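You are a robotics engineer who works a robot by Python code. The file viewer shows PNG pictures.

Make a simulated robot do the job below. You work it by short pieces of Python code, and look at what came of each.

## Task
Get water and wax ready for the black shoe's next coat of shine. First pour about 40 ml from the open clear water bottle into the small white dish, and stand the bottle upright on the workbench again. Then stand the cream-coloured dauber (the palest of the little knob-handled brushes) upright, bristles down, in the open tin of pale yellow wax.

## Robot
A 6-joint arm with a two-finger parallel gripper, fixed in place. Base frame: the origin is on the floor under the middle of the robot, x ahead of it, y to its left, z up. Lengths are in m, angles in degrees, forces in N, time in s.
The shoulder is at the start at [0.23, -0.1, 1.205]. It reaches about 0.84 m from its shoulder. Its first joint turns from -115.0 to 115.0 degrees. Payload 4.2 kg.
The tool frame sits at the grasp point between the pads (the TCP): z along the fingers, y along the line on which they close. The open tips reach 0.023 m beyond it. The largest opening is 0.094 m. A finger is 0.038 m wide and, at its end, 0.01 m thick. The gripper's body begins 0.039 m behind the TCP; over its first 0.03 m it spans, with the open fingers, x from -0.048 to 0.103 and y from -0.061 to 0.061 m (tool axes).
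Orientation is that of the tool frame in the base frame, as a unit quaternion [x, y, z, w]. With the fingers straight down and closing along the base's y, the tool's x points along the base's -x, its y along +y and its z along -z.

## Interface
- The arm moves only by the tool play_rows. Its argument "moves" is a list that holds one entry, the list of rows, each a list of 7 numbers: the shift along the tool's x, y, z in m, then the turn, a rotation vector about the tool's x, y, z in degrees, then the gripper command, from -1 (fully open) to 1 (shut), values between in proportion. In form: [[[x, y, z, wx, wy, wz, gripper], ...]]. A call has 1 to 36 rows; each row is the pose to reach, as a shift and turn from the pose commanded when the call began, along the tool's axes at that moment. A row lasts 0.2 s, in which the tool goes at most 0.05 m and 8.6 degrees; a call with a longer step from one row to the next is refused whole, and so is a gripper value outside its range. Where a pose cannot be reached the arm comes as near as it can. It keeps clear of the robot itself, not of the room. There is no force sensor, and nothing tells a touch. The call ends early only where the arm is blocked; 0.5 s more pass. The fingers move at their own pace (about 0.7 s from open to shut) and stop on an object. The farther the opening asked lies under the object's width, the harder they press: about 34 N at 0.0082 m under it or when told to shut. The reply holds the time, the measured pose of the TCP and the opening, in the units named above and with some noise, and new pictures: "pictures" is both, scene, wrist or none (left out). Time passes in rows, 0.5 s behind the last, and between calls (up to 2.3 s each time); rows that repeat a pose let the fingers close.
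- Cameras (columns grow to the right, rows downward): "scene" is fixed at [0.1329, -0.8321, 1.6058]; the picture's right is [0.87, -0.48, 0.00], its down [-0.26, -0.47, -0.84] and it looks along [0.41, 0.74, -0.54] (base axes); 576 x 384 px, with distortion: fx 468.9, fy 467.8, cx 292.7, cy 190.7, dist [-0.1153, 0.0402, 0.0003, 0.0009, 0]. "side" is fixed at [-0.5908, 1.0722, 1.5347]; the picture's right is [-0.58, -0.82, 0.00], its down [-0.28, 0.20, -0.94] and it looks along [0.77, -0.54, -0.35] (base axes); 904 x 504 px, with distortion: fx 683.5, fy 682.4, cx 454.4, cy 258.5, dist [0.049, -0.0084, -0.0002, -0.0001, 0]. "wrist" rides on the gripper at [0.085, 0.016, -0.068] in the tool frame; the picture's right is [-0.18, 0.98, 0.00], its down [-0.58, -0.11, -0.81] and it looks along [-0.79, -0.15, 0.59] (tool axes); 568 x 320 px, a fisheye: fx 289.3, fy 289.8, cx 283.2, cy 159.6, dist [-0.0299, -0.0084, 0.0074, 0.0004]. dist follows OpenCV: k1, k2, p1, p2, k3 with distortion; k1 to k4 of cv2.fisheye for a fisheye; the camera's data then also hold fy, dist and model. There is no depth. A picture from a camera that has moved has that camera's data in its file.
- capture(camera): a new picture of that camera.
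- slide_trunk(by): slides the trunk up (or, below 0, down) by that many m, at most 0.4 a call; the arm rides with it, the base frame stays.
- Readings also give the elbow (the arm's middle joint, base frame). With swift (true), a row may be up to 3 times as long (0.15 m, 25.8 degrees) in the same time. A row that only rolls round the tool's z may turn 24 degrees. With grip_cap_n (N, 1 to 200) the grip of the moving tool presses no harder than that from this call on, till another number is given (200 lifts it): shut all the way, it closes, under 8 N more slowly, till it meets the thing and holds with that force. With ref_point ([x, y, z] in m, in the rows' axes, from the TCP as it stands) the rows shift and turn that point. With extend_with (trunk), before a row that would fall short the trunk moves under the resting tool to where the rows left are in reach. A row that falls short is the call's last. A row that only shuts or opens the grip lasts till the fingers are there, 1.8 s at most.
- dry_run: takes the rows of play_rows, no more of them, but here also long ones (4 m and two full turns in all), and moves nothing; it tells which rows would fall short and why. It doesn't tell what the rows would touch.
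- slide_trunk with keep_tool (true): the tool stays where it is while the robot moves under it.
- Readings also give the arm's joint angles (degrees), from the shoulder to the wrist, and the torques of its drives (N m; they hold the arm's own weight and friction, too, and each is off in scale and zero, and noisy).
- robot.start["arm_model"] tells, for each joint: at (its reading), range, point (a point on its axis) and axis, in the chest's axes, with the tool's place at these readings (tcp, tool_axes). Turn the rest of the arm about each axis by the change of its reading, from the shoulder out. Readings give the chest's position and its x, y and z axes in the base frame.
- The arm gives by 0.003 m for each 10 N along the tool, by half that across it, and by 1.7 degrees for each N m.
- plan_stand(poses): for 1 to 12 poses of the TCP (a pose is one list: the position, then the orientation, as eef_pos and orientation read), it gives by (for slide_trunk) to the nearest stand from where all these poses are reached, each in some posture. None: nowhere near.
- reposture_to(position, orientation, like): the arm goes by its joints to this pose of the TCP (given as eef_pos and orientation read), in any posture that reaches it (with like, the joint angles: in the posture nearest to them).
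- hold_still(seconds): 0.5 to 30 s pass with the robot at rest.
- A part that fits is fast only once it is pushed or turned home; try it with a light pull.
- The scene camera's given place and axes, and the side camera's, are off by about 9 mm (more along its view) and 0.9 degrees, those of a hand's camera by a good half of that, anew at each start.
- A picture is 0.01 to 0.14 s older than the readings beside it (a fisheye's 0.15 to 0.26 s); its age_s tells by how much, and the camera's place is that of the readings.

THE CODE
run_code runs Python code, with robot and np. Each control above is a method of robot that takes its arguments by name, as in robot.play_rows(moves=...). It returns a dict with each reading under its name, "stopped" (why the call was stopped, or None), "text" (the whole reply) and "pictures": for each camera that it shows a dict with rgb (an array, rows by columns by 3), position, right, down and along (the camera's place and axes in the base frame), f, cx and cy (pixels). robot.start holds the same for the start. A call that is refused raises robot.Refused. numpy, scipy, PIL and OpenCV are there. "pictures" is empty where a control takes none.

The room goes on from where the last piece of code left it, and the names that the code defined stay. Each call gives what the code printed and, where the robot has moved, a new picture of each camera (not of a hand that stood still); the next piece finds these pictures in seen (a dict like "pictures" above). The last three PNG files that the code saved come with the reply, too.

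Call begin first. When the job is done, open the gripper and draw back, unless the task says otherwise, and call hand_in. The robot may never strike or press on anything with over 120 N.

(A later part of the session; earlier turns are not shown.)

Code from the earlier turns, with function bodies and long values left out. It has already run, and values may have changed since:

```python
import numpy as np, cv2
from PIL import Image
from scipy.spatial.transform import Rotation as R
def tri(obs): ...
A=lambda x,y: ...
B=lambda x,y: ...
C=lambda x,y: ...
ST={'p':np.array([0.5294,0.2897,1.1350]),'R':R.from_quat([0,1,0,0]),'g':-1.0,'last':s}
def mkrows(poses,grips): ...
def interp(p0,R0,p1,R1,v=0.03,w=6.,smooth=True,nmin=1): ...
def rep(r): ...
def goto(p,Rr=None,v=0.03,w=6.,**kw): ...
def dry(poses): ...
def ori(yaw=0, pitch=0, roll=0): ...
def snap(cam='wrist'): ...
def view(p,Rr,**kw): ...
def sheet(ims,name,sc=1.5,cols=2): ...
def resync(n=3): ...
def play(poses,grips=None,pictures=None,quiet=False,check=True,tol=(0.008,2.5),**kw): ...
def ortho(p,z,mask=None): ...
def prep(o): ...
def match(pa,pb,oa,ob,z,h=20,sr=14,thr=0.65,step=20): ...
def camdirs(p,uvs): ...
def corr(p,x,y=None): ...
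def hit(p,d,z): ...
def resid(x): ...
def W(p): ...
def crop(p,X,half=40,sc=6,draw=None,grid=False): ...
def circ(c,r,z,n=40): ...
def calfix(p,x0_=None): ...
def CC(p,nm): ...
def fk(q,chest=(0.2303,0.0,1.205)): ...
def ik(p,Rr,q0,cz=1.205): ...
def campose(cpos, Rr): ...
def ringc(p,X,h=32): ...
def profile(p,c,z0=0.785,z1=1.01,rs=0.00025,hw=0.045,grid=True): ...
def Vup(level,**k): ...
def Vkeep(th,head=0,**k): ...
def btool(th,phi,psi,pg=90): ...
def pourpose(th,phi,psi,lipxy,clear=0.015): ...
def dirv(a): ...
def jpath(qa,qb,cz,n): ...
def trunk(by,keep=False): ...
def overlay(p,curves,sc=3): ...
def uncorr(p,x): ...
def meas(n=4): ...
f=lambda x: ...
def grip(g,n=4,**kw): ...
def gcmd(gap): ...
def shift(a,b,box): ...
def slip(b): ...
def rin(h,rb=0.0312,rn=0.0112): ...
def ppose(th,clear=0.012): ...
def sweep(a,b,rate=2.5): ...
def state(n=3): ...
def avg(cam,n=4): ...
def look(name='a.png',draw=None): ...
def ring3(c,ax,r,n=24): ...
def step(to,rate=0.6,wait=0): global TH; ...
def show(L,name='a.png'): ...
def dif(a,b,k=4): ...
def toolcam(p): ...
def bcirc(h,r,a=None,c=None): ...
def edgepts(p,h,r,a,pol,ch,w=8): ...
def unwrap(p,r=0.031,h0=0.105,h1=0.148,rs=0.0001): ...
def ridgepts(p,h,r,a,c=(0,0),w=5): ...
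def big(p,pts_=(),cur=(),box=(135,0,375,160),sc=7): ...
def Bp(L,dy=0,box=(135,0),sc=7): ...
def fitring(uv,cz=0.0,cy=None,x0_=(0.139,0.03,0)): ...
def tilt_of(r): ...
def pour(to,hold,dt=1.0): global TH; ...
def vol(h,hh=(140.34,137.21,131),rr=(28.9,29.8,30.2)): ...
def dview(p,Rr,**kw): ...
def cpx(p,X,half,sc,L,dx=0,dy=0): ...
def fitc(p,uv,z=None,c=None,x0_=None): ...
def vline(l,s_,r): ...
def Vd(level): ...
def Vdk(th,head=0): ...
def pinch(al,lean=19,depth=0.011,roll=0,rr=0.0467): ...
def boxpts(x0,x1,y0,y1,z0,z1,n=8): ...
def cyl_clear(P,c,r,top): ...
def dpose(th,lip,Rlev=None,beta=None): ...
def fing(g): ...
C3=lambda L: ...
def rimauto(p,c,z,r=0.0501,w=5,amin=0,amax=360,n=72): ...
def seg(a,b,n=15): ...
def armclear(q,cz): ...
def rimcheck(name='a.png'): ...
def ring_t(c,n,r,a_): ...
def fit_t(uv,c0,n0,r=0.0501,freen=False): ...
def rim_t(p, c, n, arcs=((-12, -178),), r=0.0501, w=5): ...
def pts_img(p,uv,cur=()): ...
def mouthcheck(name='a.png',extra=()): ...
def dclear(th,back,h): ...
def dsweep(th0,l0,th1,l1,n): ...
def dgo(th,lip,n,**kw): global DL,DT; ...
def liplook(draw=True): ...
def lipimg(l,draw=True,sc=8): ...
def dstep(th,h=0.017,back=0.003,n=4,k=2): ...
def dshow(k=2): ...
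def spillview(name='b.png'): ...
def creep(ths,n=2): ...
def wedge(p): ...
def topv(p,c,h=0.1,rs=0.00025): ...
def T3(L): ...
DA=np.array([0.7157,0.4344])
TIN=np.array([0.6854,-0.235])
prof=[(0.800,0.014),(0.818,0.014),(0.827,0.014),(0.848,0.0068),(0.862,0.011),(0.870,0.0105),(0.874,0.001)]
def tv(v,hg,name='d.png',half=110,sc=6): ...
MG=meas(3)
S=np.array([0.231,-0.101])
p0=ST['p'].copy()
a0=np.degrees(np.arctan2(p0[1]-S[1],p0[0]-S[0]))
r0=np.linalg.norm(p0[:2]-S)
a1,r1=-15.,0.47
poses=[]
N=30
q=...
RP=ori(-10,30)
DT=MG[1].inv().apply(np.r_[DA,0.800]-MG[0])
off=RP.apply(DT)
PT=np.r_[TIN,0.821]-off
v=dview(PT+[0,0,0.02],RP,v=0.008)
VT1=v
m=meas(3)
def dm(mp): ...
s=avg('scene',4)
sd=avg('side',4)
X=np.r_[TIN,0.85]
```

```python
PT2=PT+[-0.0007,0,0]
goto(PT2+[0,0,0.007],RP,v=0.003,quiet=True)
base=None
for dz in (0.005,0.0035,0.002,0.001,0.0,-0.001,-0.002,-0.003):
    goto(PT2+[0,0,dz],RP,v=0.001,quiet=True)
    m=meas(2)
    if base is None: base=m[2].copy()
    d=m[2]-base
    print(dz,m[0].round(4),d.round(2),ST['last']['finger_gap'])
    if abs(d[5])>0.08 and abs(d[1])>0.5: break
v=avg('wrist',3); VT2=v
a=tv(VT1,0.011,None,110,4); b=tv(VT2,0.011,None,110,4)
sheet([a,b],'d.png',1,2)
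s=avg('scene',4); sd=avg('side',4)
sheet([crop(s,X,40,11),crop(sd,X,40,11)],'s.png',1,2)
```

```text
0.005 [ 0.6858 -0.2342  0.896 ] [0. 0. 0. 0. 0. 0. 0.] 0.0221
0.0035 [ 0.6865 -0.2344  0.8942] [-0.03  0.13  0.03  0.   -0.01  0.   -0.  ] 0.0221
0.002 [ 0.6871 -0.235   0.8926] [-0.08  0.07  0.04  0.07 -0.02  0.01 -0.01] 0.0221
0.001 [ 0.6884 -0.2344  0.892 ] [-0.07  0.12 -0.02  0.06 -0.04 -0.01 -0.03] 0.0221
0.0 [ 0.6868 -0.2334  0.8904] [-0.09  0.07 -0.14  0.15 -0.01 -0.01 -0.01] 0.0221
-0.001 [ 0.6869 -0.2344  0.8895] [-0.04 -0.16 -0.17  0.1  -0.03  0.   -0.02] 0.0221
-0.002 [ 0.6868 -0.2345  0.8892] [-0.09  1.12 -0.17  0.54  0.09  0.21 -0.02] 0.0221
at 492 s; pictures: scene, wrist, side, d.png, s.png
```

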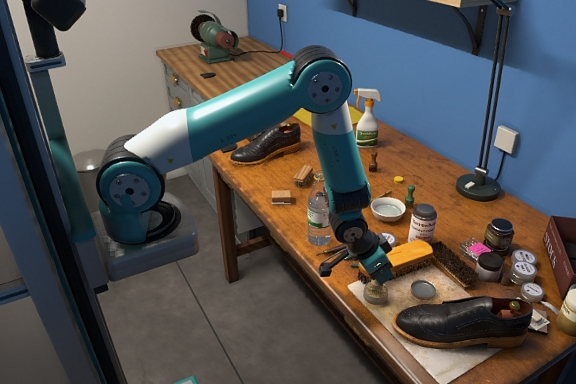

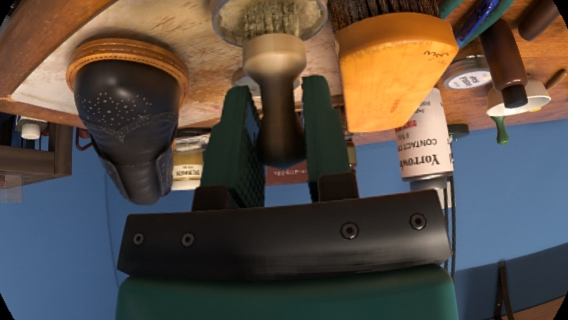

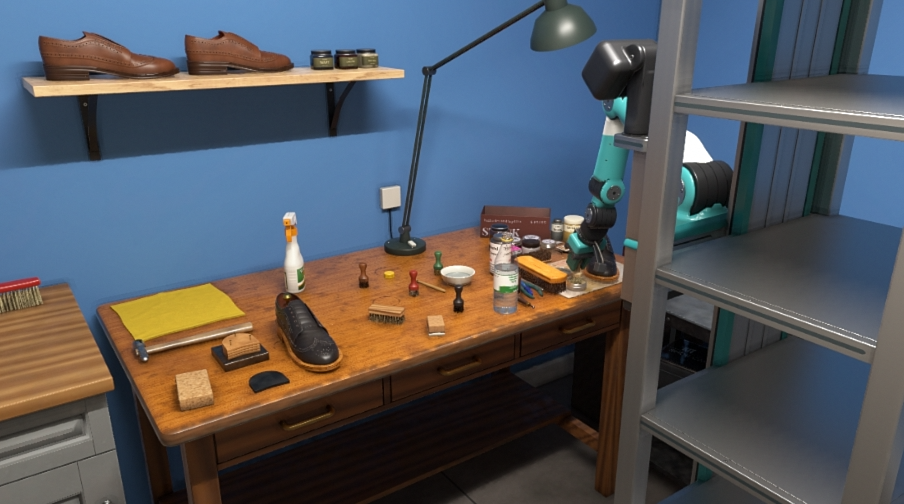

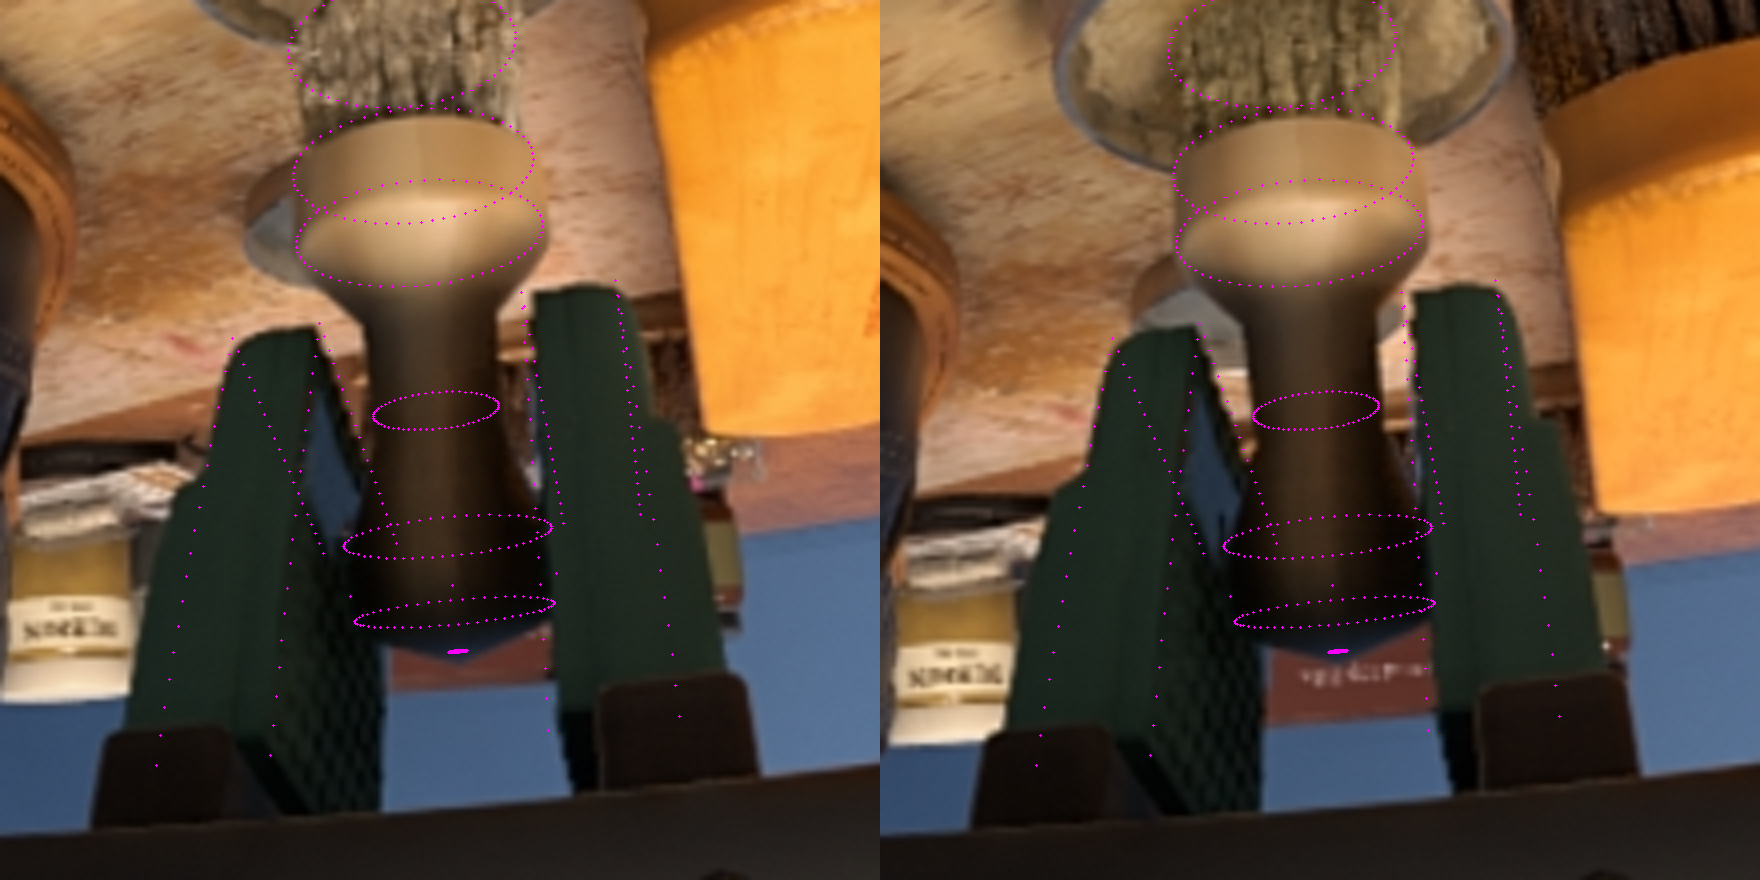

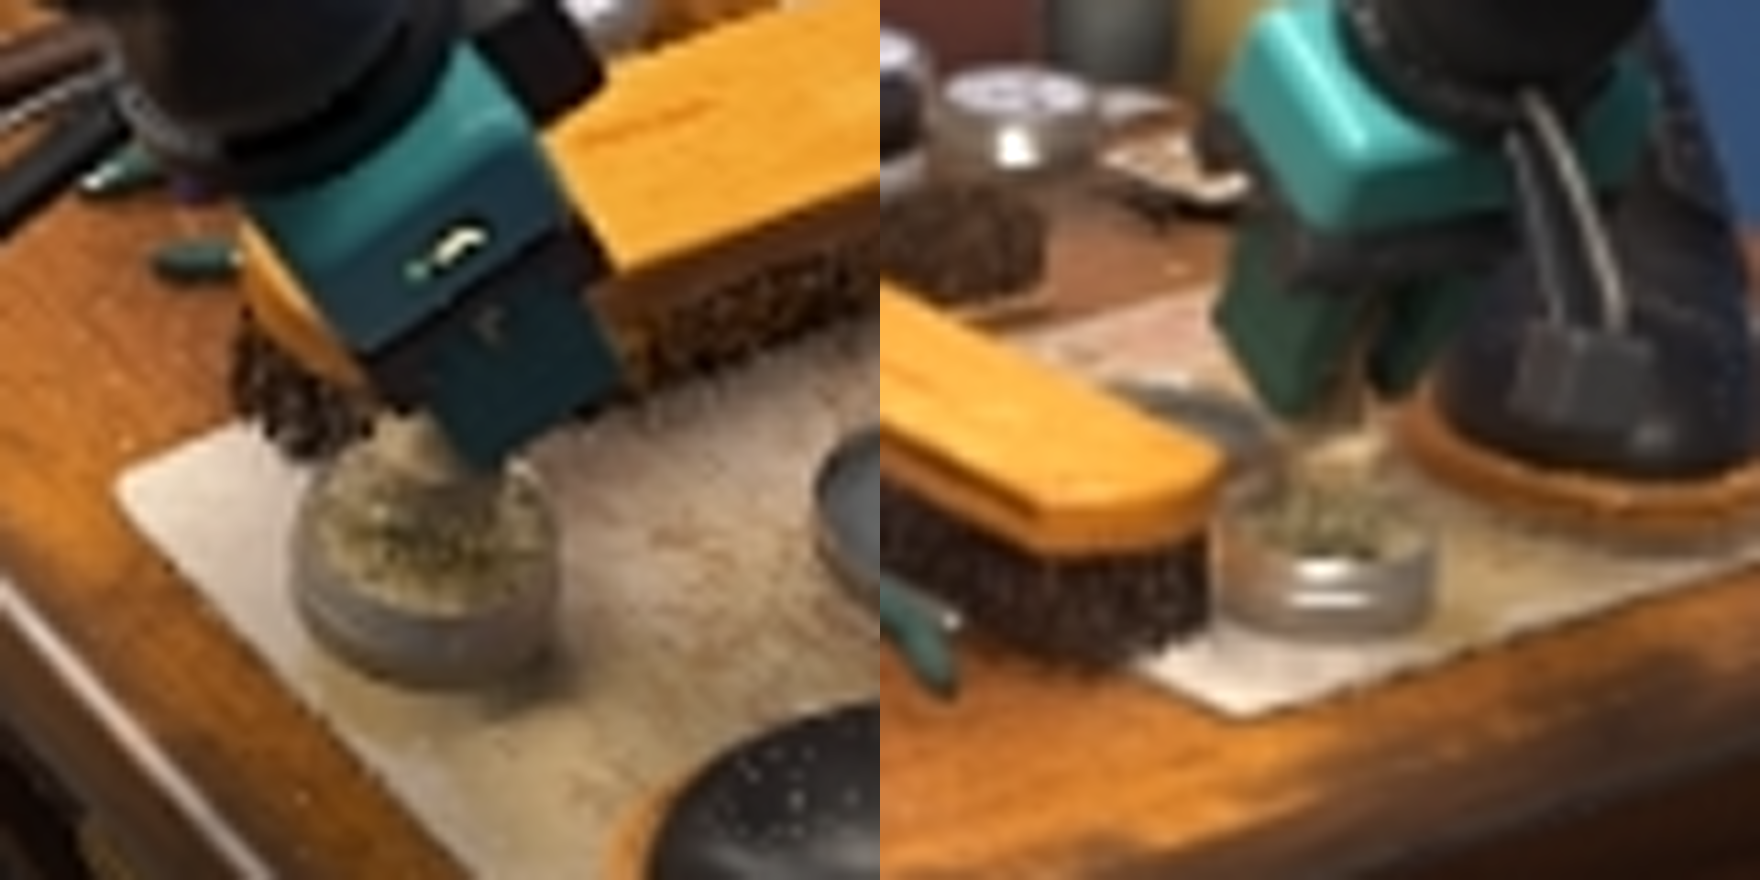

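```python
grip(1,3,grip_cap_n=4)
grip(gcmd(0.027),5,grip_cap_n=4)
ST['last']=robot.hold_still(seconds=1.0)
VT3=avg('wrist',3)
grip(gcmd(0.044),5,grip_cap_n=4)
m=meas(2); print(m[0],(m[2]-base).round(2),ST['last']['finger_gap'])
VT4=avg('wrist',3)
sheet([tv(VT3,0.0135,None,110,4),tv(VT4,0.022,None,110,4)],'d.png',1,2)
```

```text
t 493.1 pos [0.6876, -0.2354, 0.8889] err mm [ 1.8 -0.3  2. ] deg [-0.07  0.46  0.23] gap 0.022 q [18.8, 60.2, 0.0, 114.0, -4.8, -23.5, -9.8] elbow [0.5366, -0.2039, 1.3466]
t 494.9 pos [0.6875, -0.2349, 0.8879] err mm [1.7 0.2 1. ] deg [0.04 0.47 0.26] gap 0.0287 q [18.8, 60.3, 0.0, 113.9, -4.8, -23.4, -9.9] elbow [0.5366, -0.2039, 1.3466]
t 497.3 pos [0.6877, -0.2351, 0.8875] err mm [ 1.9 -0.   0.6] deg [0.04 0.47 0.26] gap 0.0439 q [18.9, 60.4, 0.0, 113.8, -4.9, -23.4, -9.9] elbow [0.5366, -0.2039, 1.3466]
[ 0.6877 -0.2351  0.8875] [-0.07  0.05 -0.01  0.03 -0.03  0.   -0.02] 0.0439
at 498 s; pictures: scene, wrist, side, d.png
```

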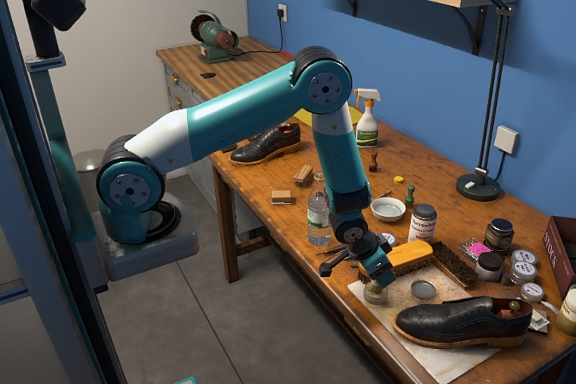

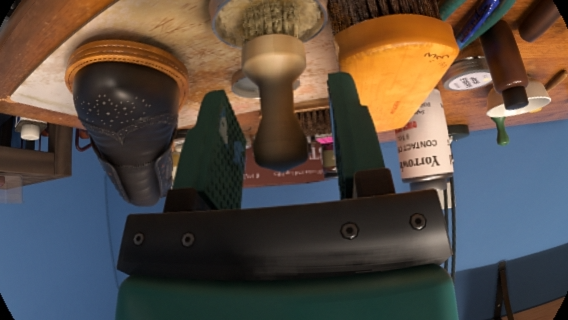

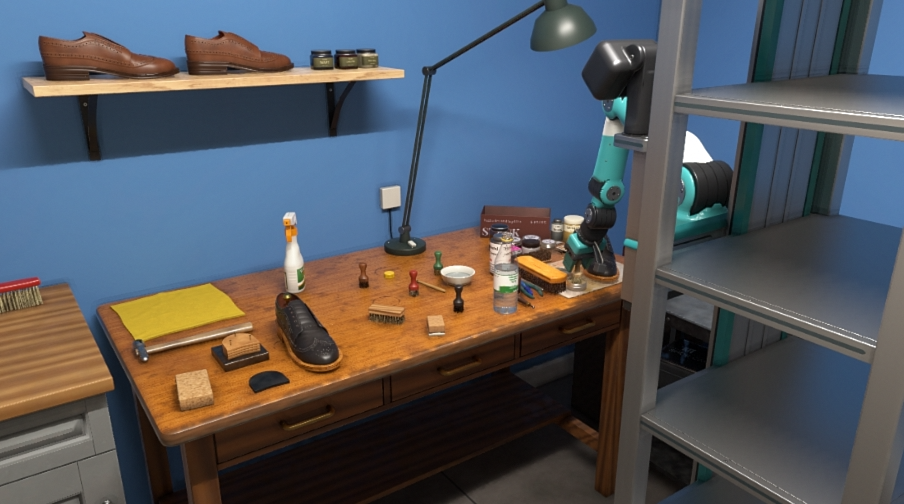

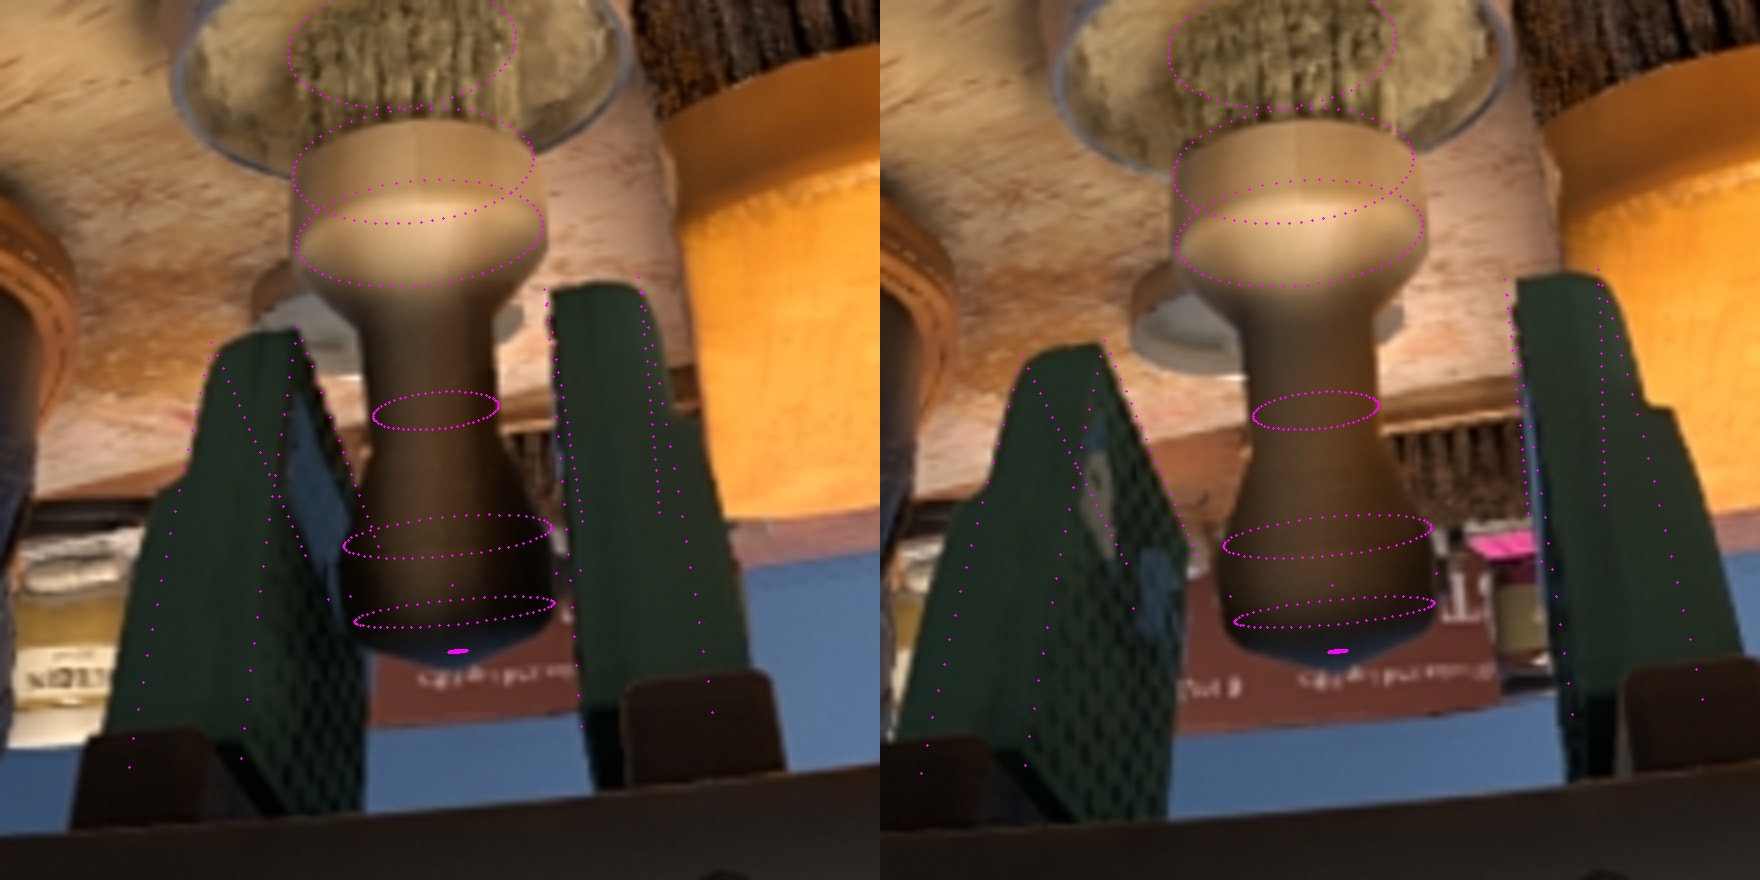

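```python
zp=RP.apply([0,0,1])
goto(ST['p']-0.03*zp,RP,v=0.006)
goto(ST['p']-0.05*zp,RP,v=0.015)
grip(-1,5,grip_cap_n=200)
v=dview([0.63,-0.225,0.97],ori(-10,10),v=0.015); VE0=v
dmod=[circ(TIN,r,z+0.0213,40) for z,r in prof]
Image.fromarray(overlay(v,[circ(TIN,0.0275,0.827,80)]+dmod,3)).save('d.png')
s=avg('scene',4); sd=avg('side',4)
sheet([crop(s,X,40,11),crop(sd,X,40,11)],'s.png',1,2)
```

```text
t 500.3 pos [0.6736, -0.2305, 0.9148] err mm [2.5 2.  1.9] deg [0.09 0.33 0.04] gap 0.0439 q [19.2, 55.5, 0.0, 119.0, -5.1, -23.7, -10.2] elbow [0.5218, -0.2003, 1.373]
t 501.8 pos [0.6475, -0.2285, 0.9572] err mm [ 1.1 -0.4  1. ] deg [0.04 0.47 0.26] gap 0.0439 q [20.0, 47.1, 0.0, 126.9, -5.5, -23.1, -11.1] elbow [0.4951, -0.197, 1.4187]
t 503.3 pos [0.6474, -0.2283, 0.9568] err mm [ 1.  -0.2  0.6] deg [-0.15 -0.12  0.34] gap 0.0941 q [20.0, 47.3, 0.0, 127.1, -5.4, -24.0, -11.1] elbow [0.4968, -0.1952, 1.4165]
t 504.7 pos [0.6311, -0.2258, 0.9715] err mm [ 1.1 -0.8  1.5] deg [-0.07  0.11  0.32] gap 0.0941 q [18.1, 43.6, 0.0, 120.1, -1.4, 6.5, -8.1] elbow [0.4861, -0.182, 1.4329]
at 505 s; pictures: scene, wrist, side, d.png, s.png
```

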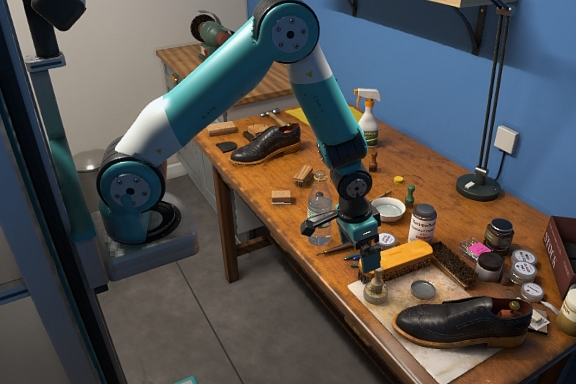

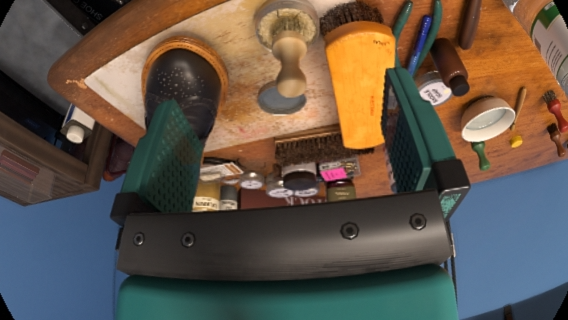

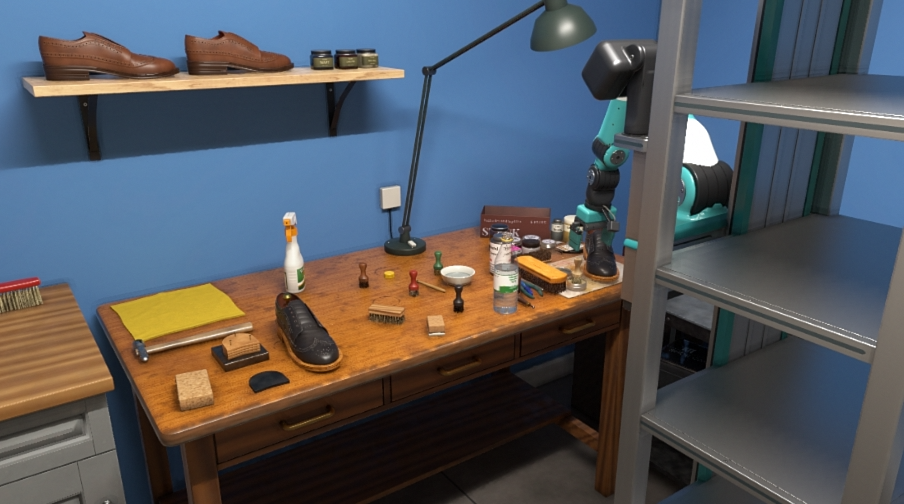

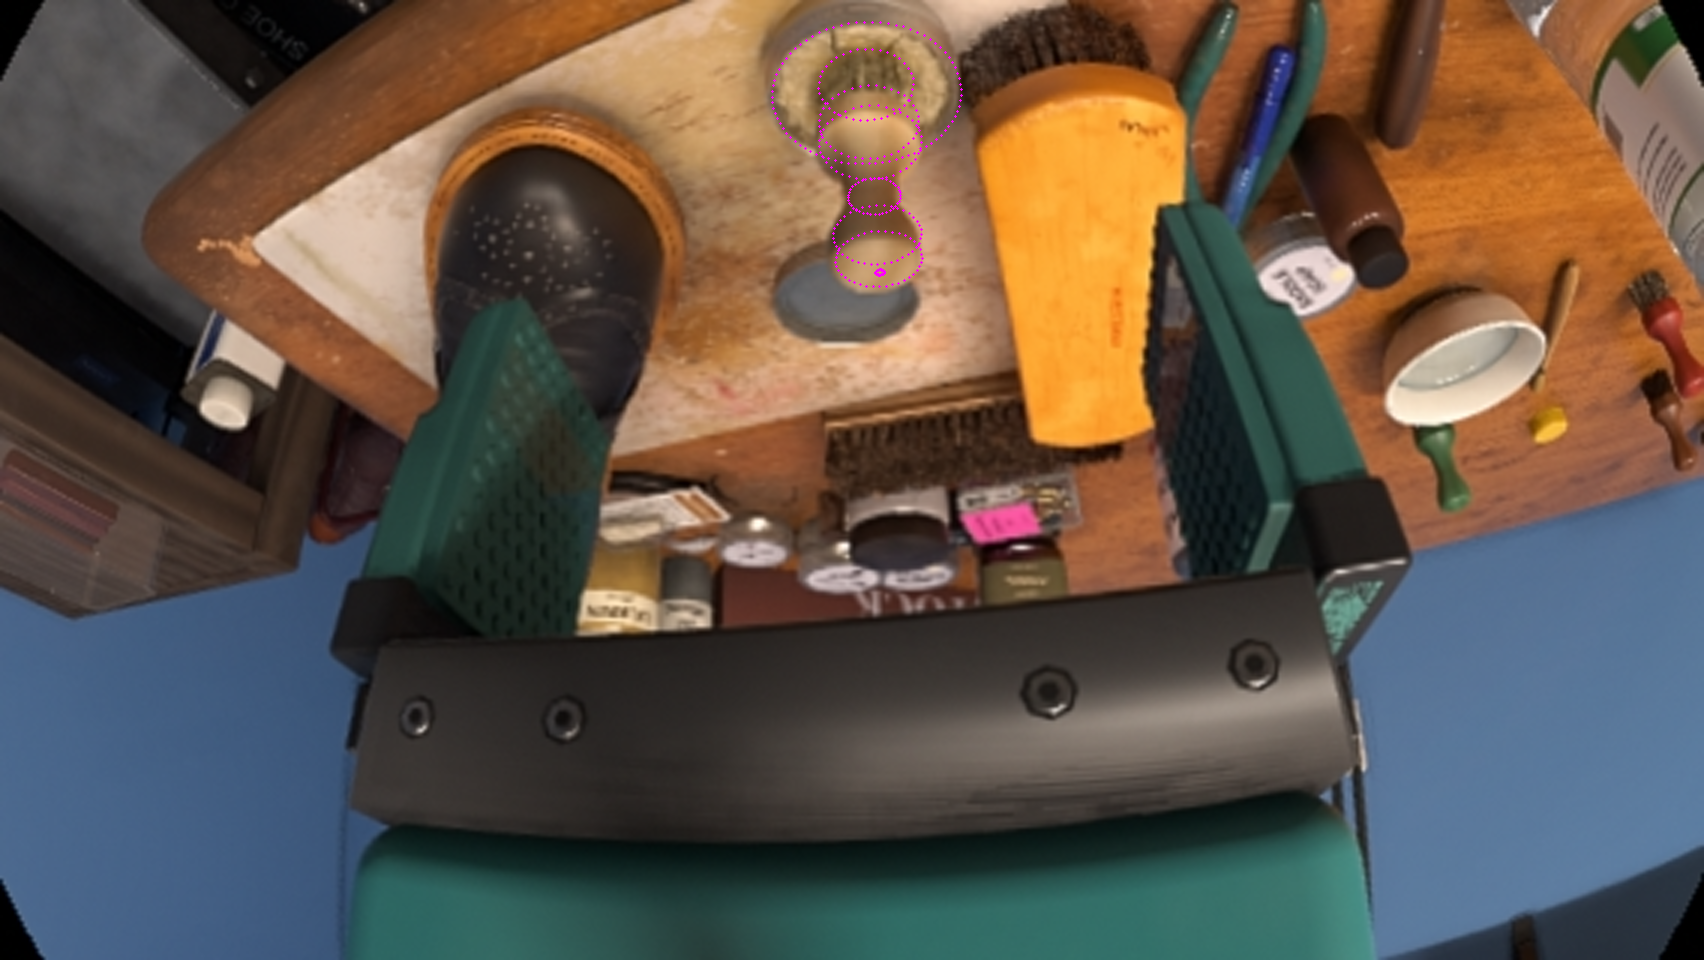

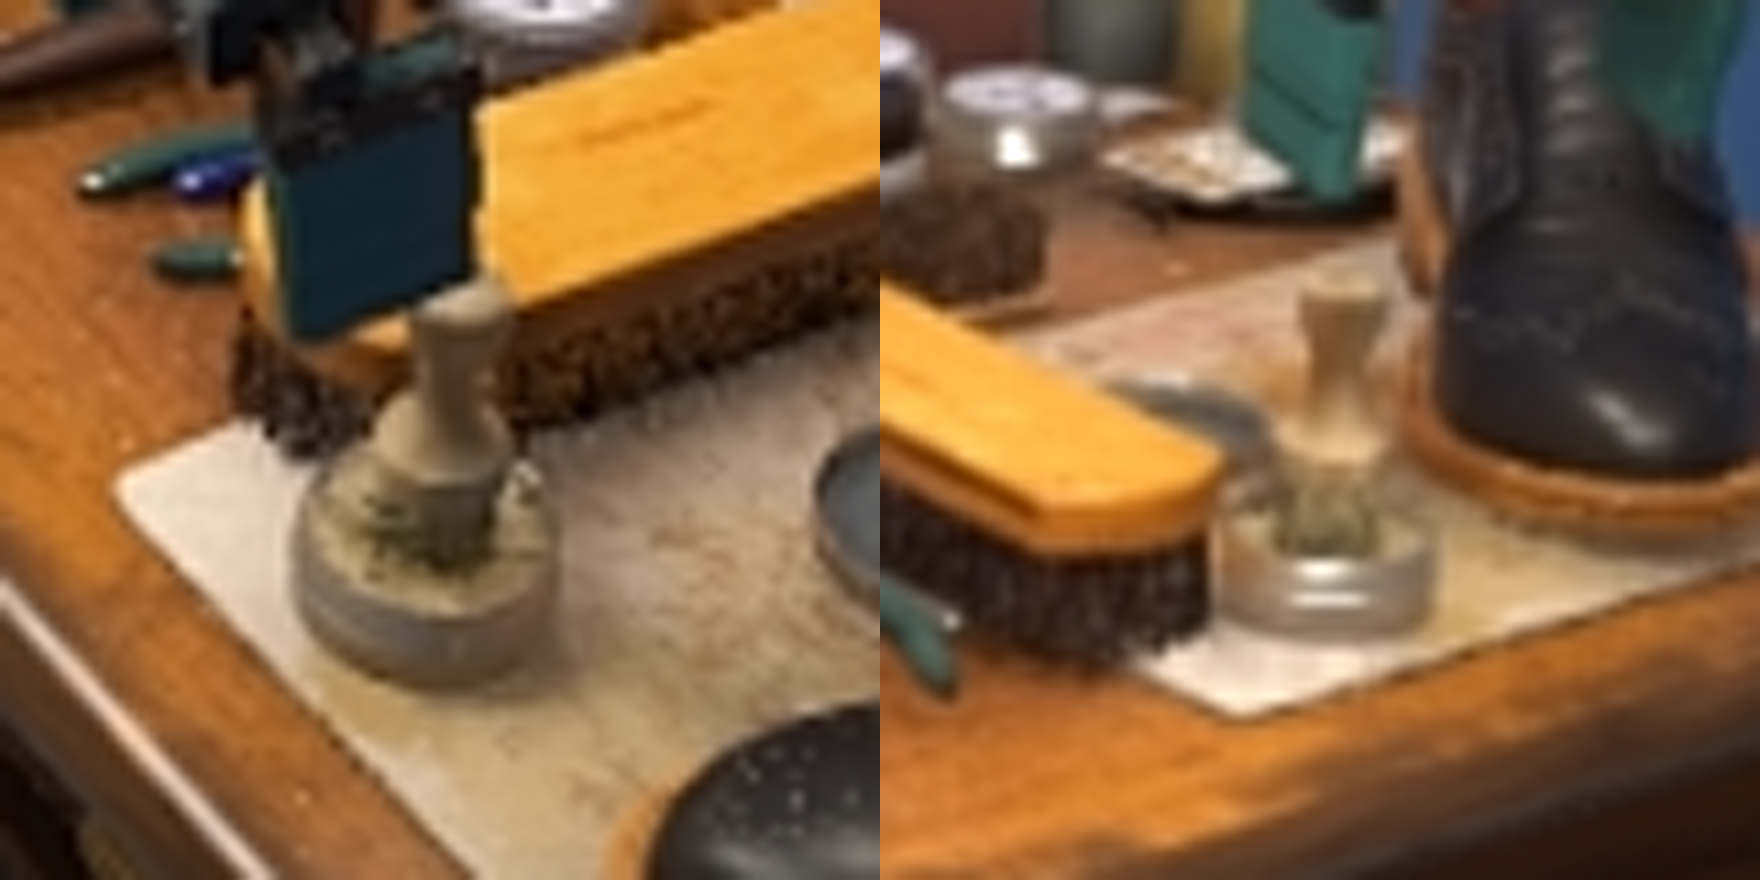

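```python
goto([0.60,-0.215,1.10],ori(-10,10),v=0.02)
goto([0.56,-0.19,1.14],ori(-10,5),v=0.02)
ST['last']=robot.hold_still(seconds=10)
s=avg('scene',5); sd=avg('side',5)
s0=robot.start['pictures']['scene']['rgb']; sd0=robot.start['pictures']['side']['rgb']
sheet([s0[90:384,180:576],s['rgb'][90:384,180:576]],'s.png',2.3,2)
sheet([sd0[180:440,90:650],sd['rgb'][180:440,90:650]],'sd.png',3,1)
X=np.r_[TIN,0.85]
sheet([crop(s,X,40,11,draw=[np.array([[TIN[0],TIN[1],z] for z in np.linspace(0.82,0.91,25)])]),crop(sd,X,40,11,draw=[np.array([[TIN[0],TIN[1],z] for z in np.linspace(0.82,0.91,25)])])],'d.png',1,2)
print(ST['last']['finger_gap'],ST['last']['eef_pos'])
```

```text
t 507.7 pos [0.601, -0.2157, 1.1027] err mm [ 1.  -0.7  2.7] deg [-0.08 -0.01  0.32] gap 0.0941 q [18.2, 21.2, 0.0, 126.3, -1.6, 22.6, -7.7] elbow [0.3811, -0.1509, 1.5195]
t 509.2 pos [0.5619, -0.1907, 1.1427] err mm [ 1.9 -0.7  2.7] deg [-0.13  0.18  0.23] gap 0.0941 q [15.3, 12.0, 0.0, 129.8, -0.4, 33.4, -5.2] elbow [0.3334, -0.1285, 1.539]
0.0941 [0.5619, -0.1909, 1.1425]
at 519 s; pictures: scene, wrist, side, s.png, sd.png, d.png
```

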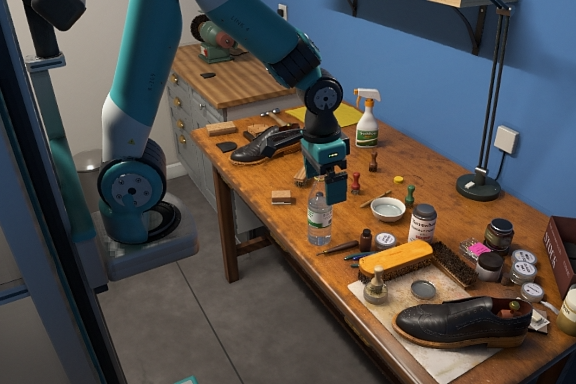

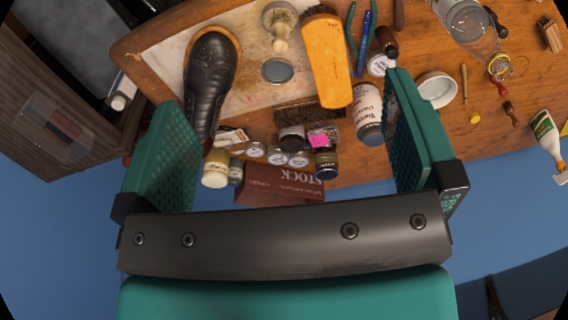

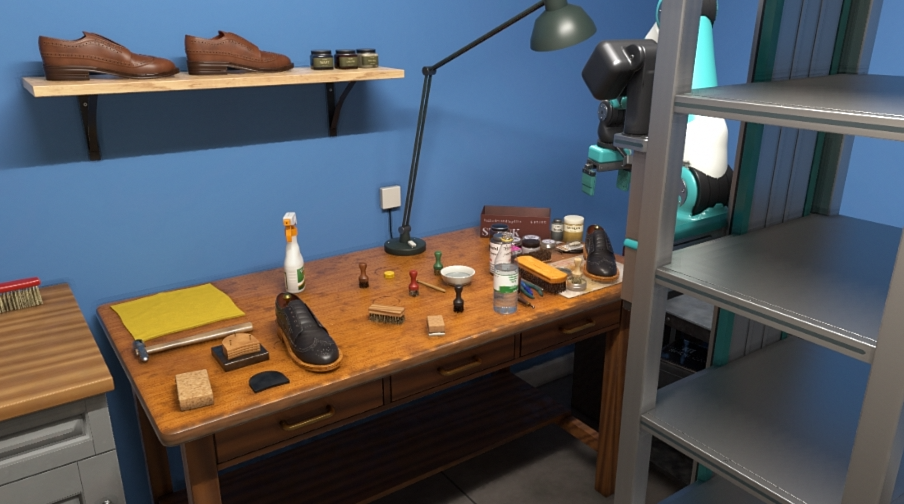

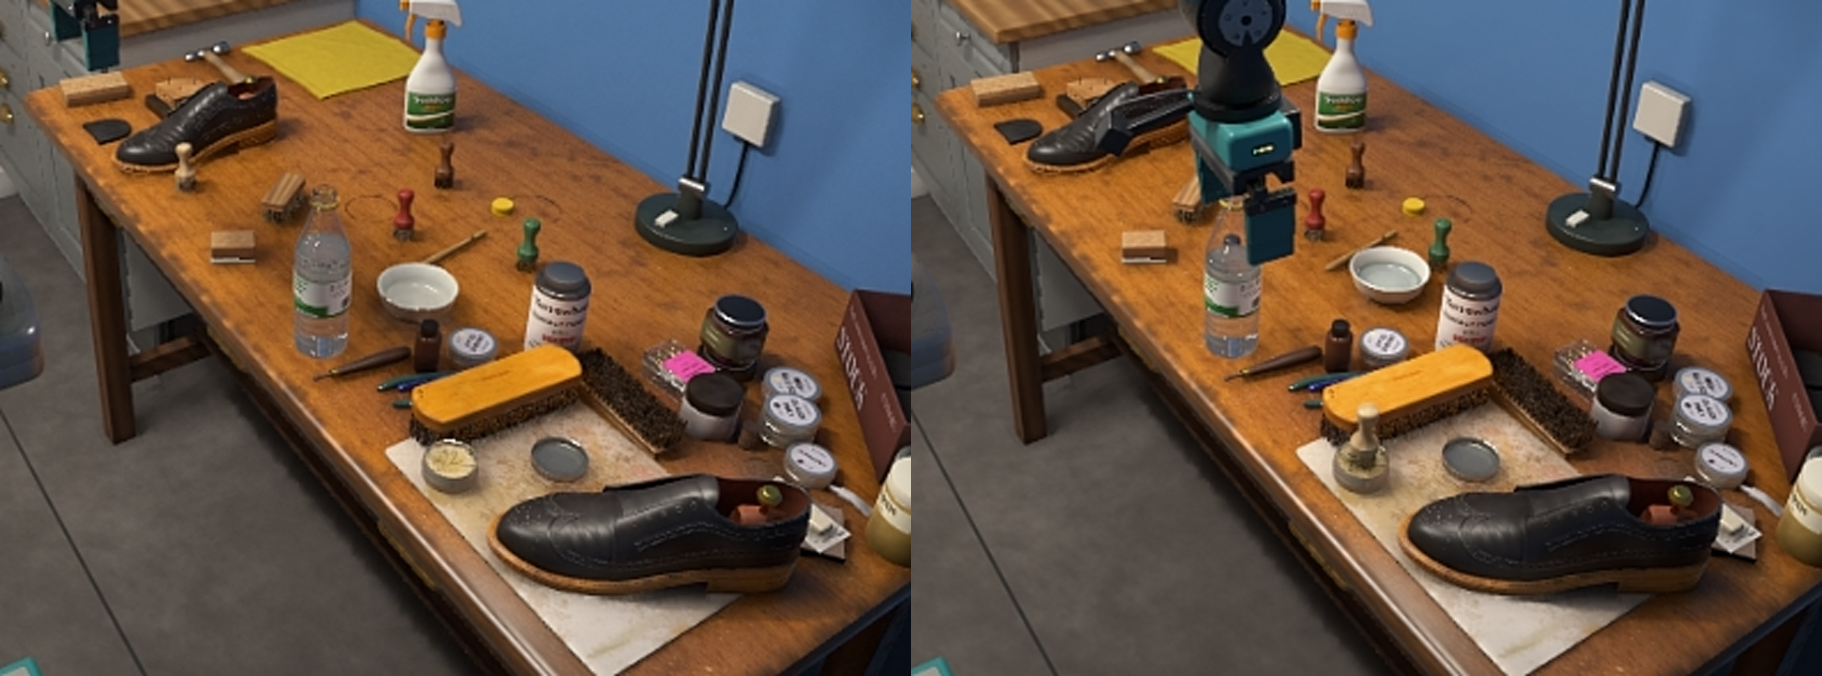

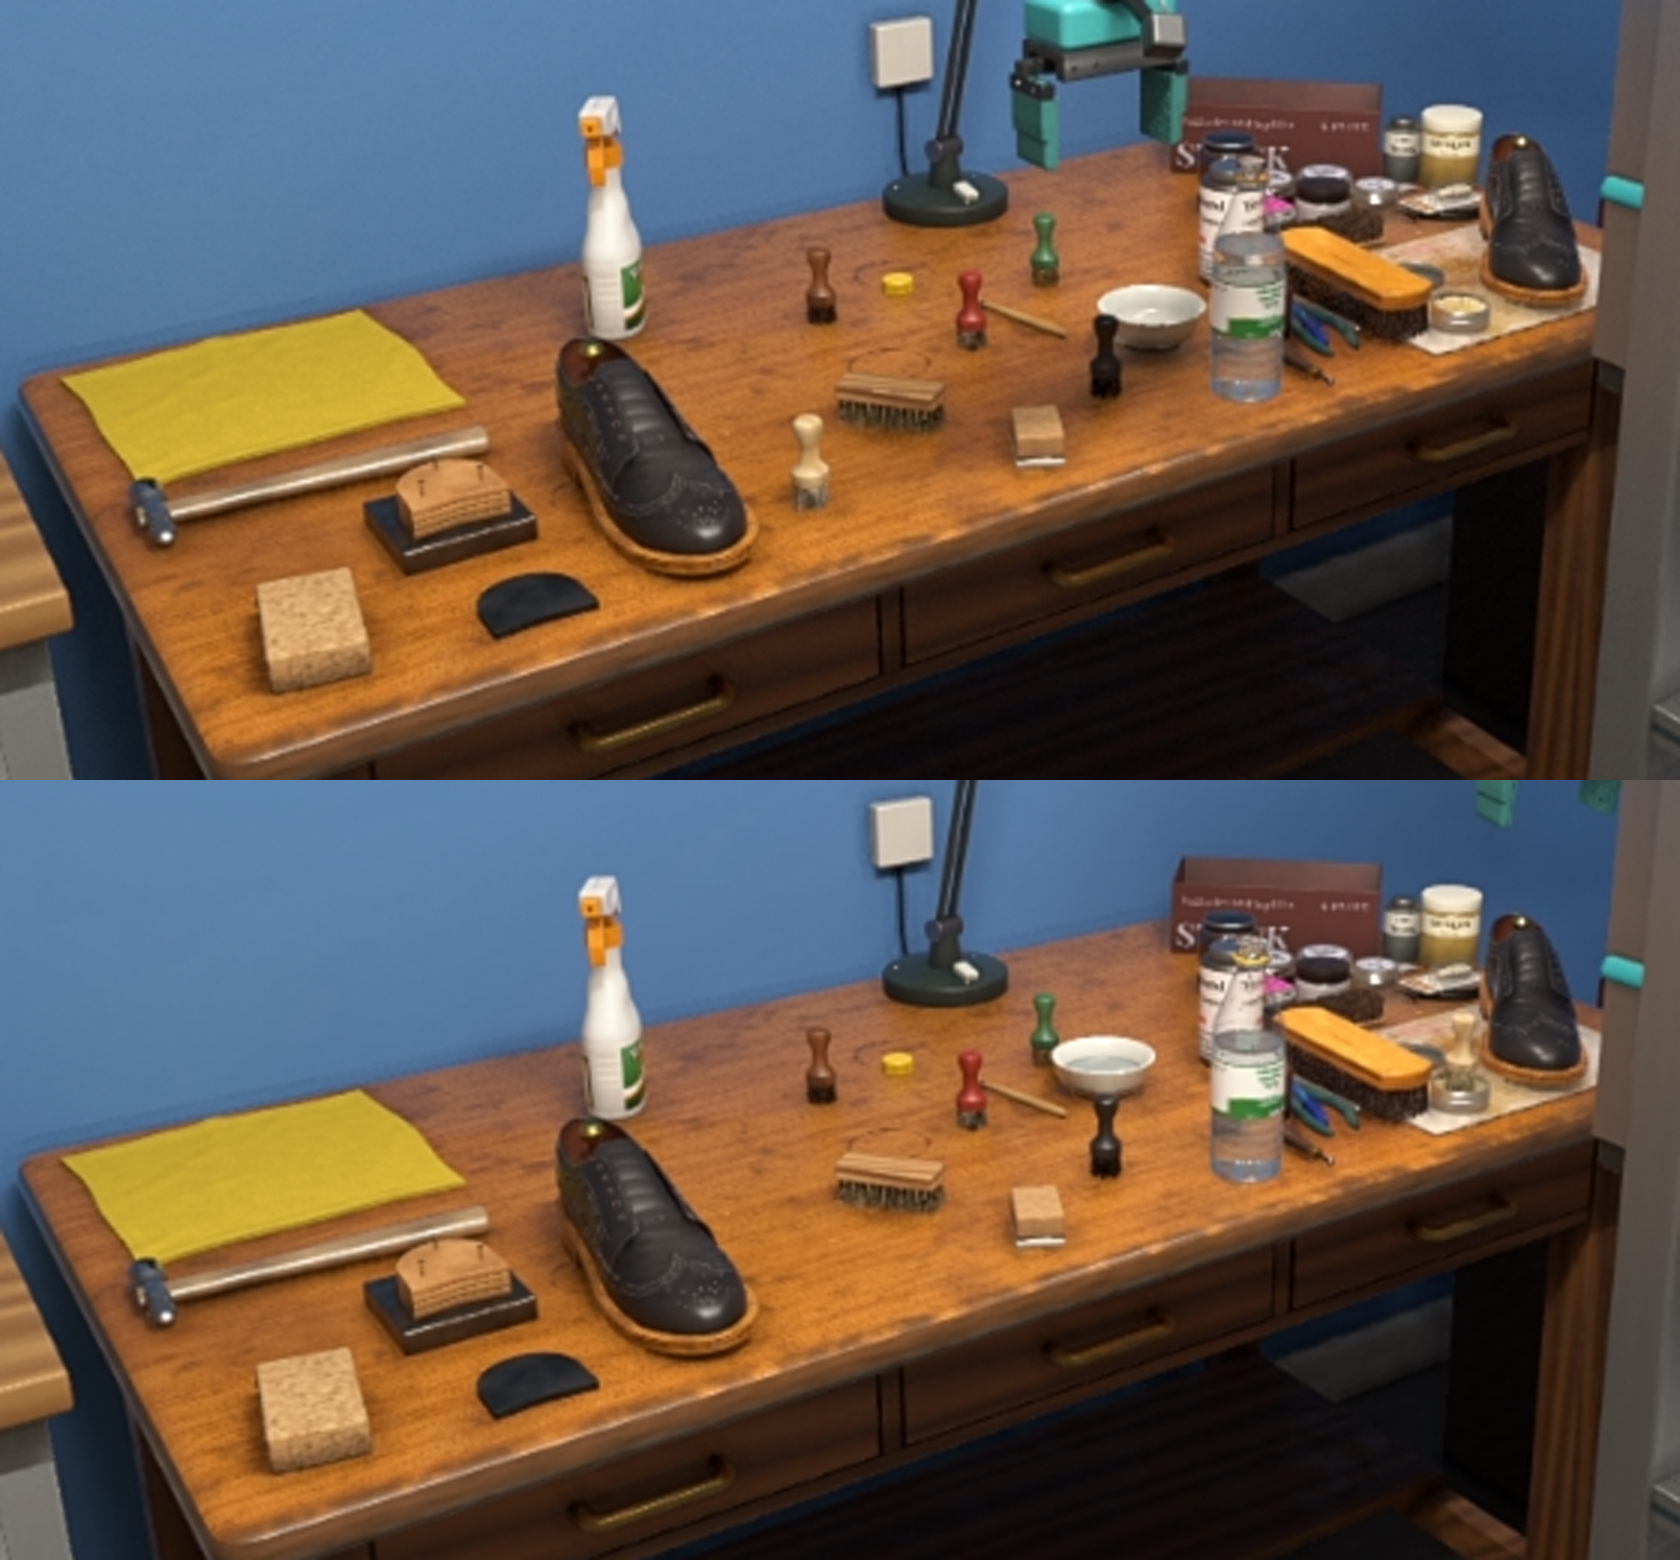

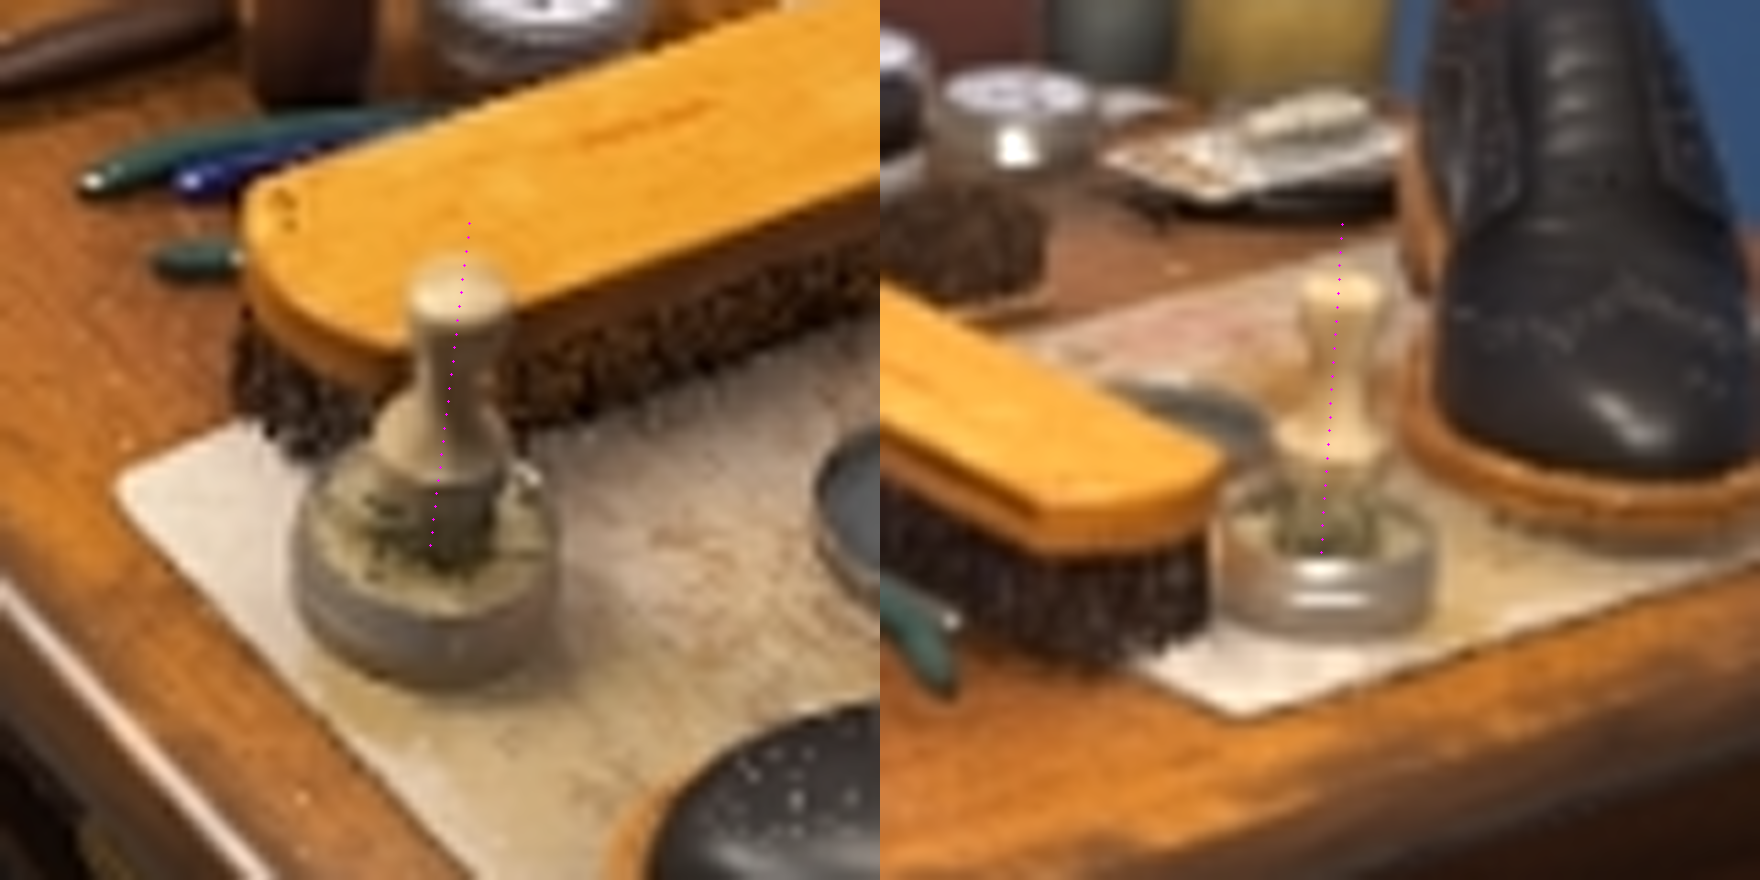

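Request:
hand_in()

```text
Handed in.
```

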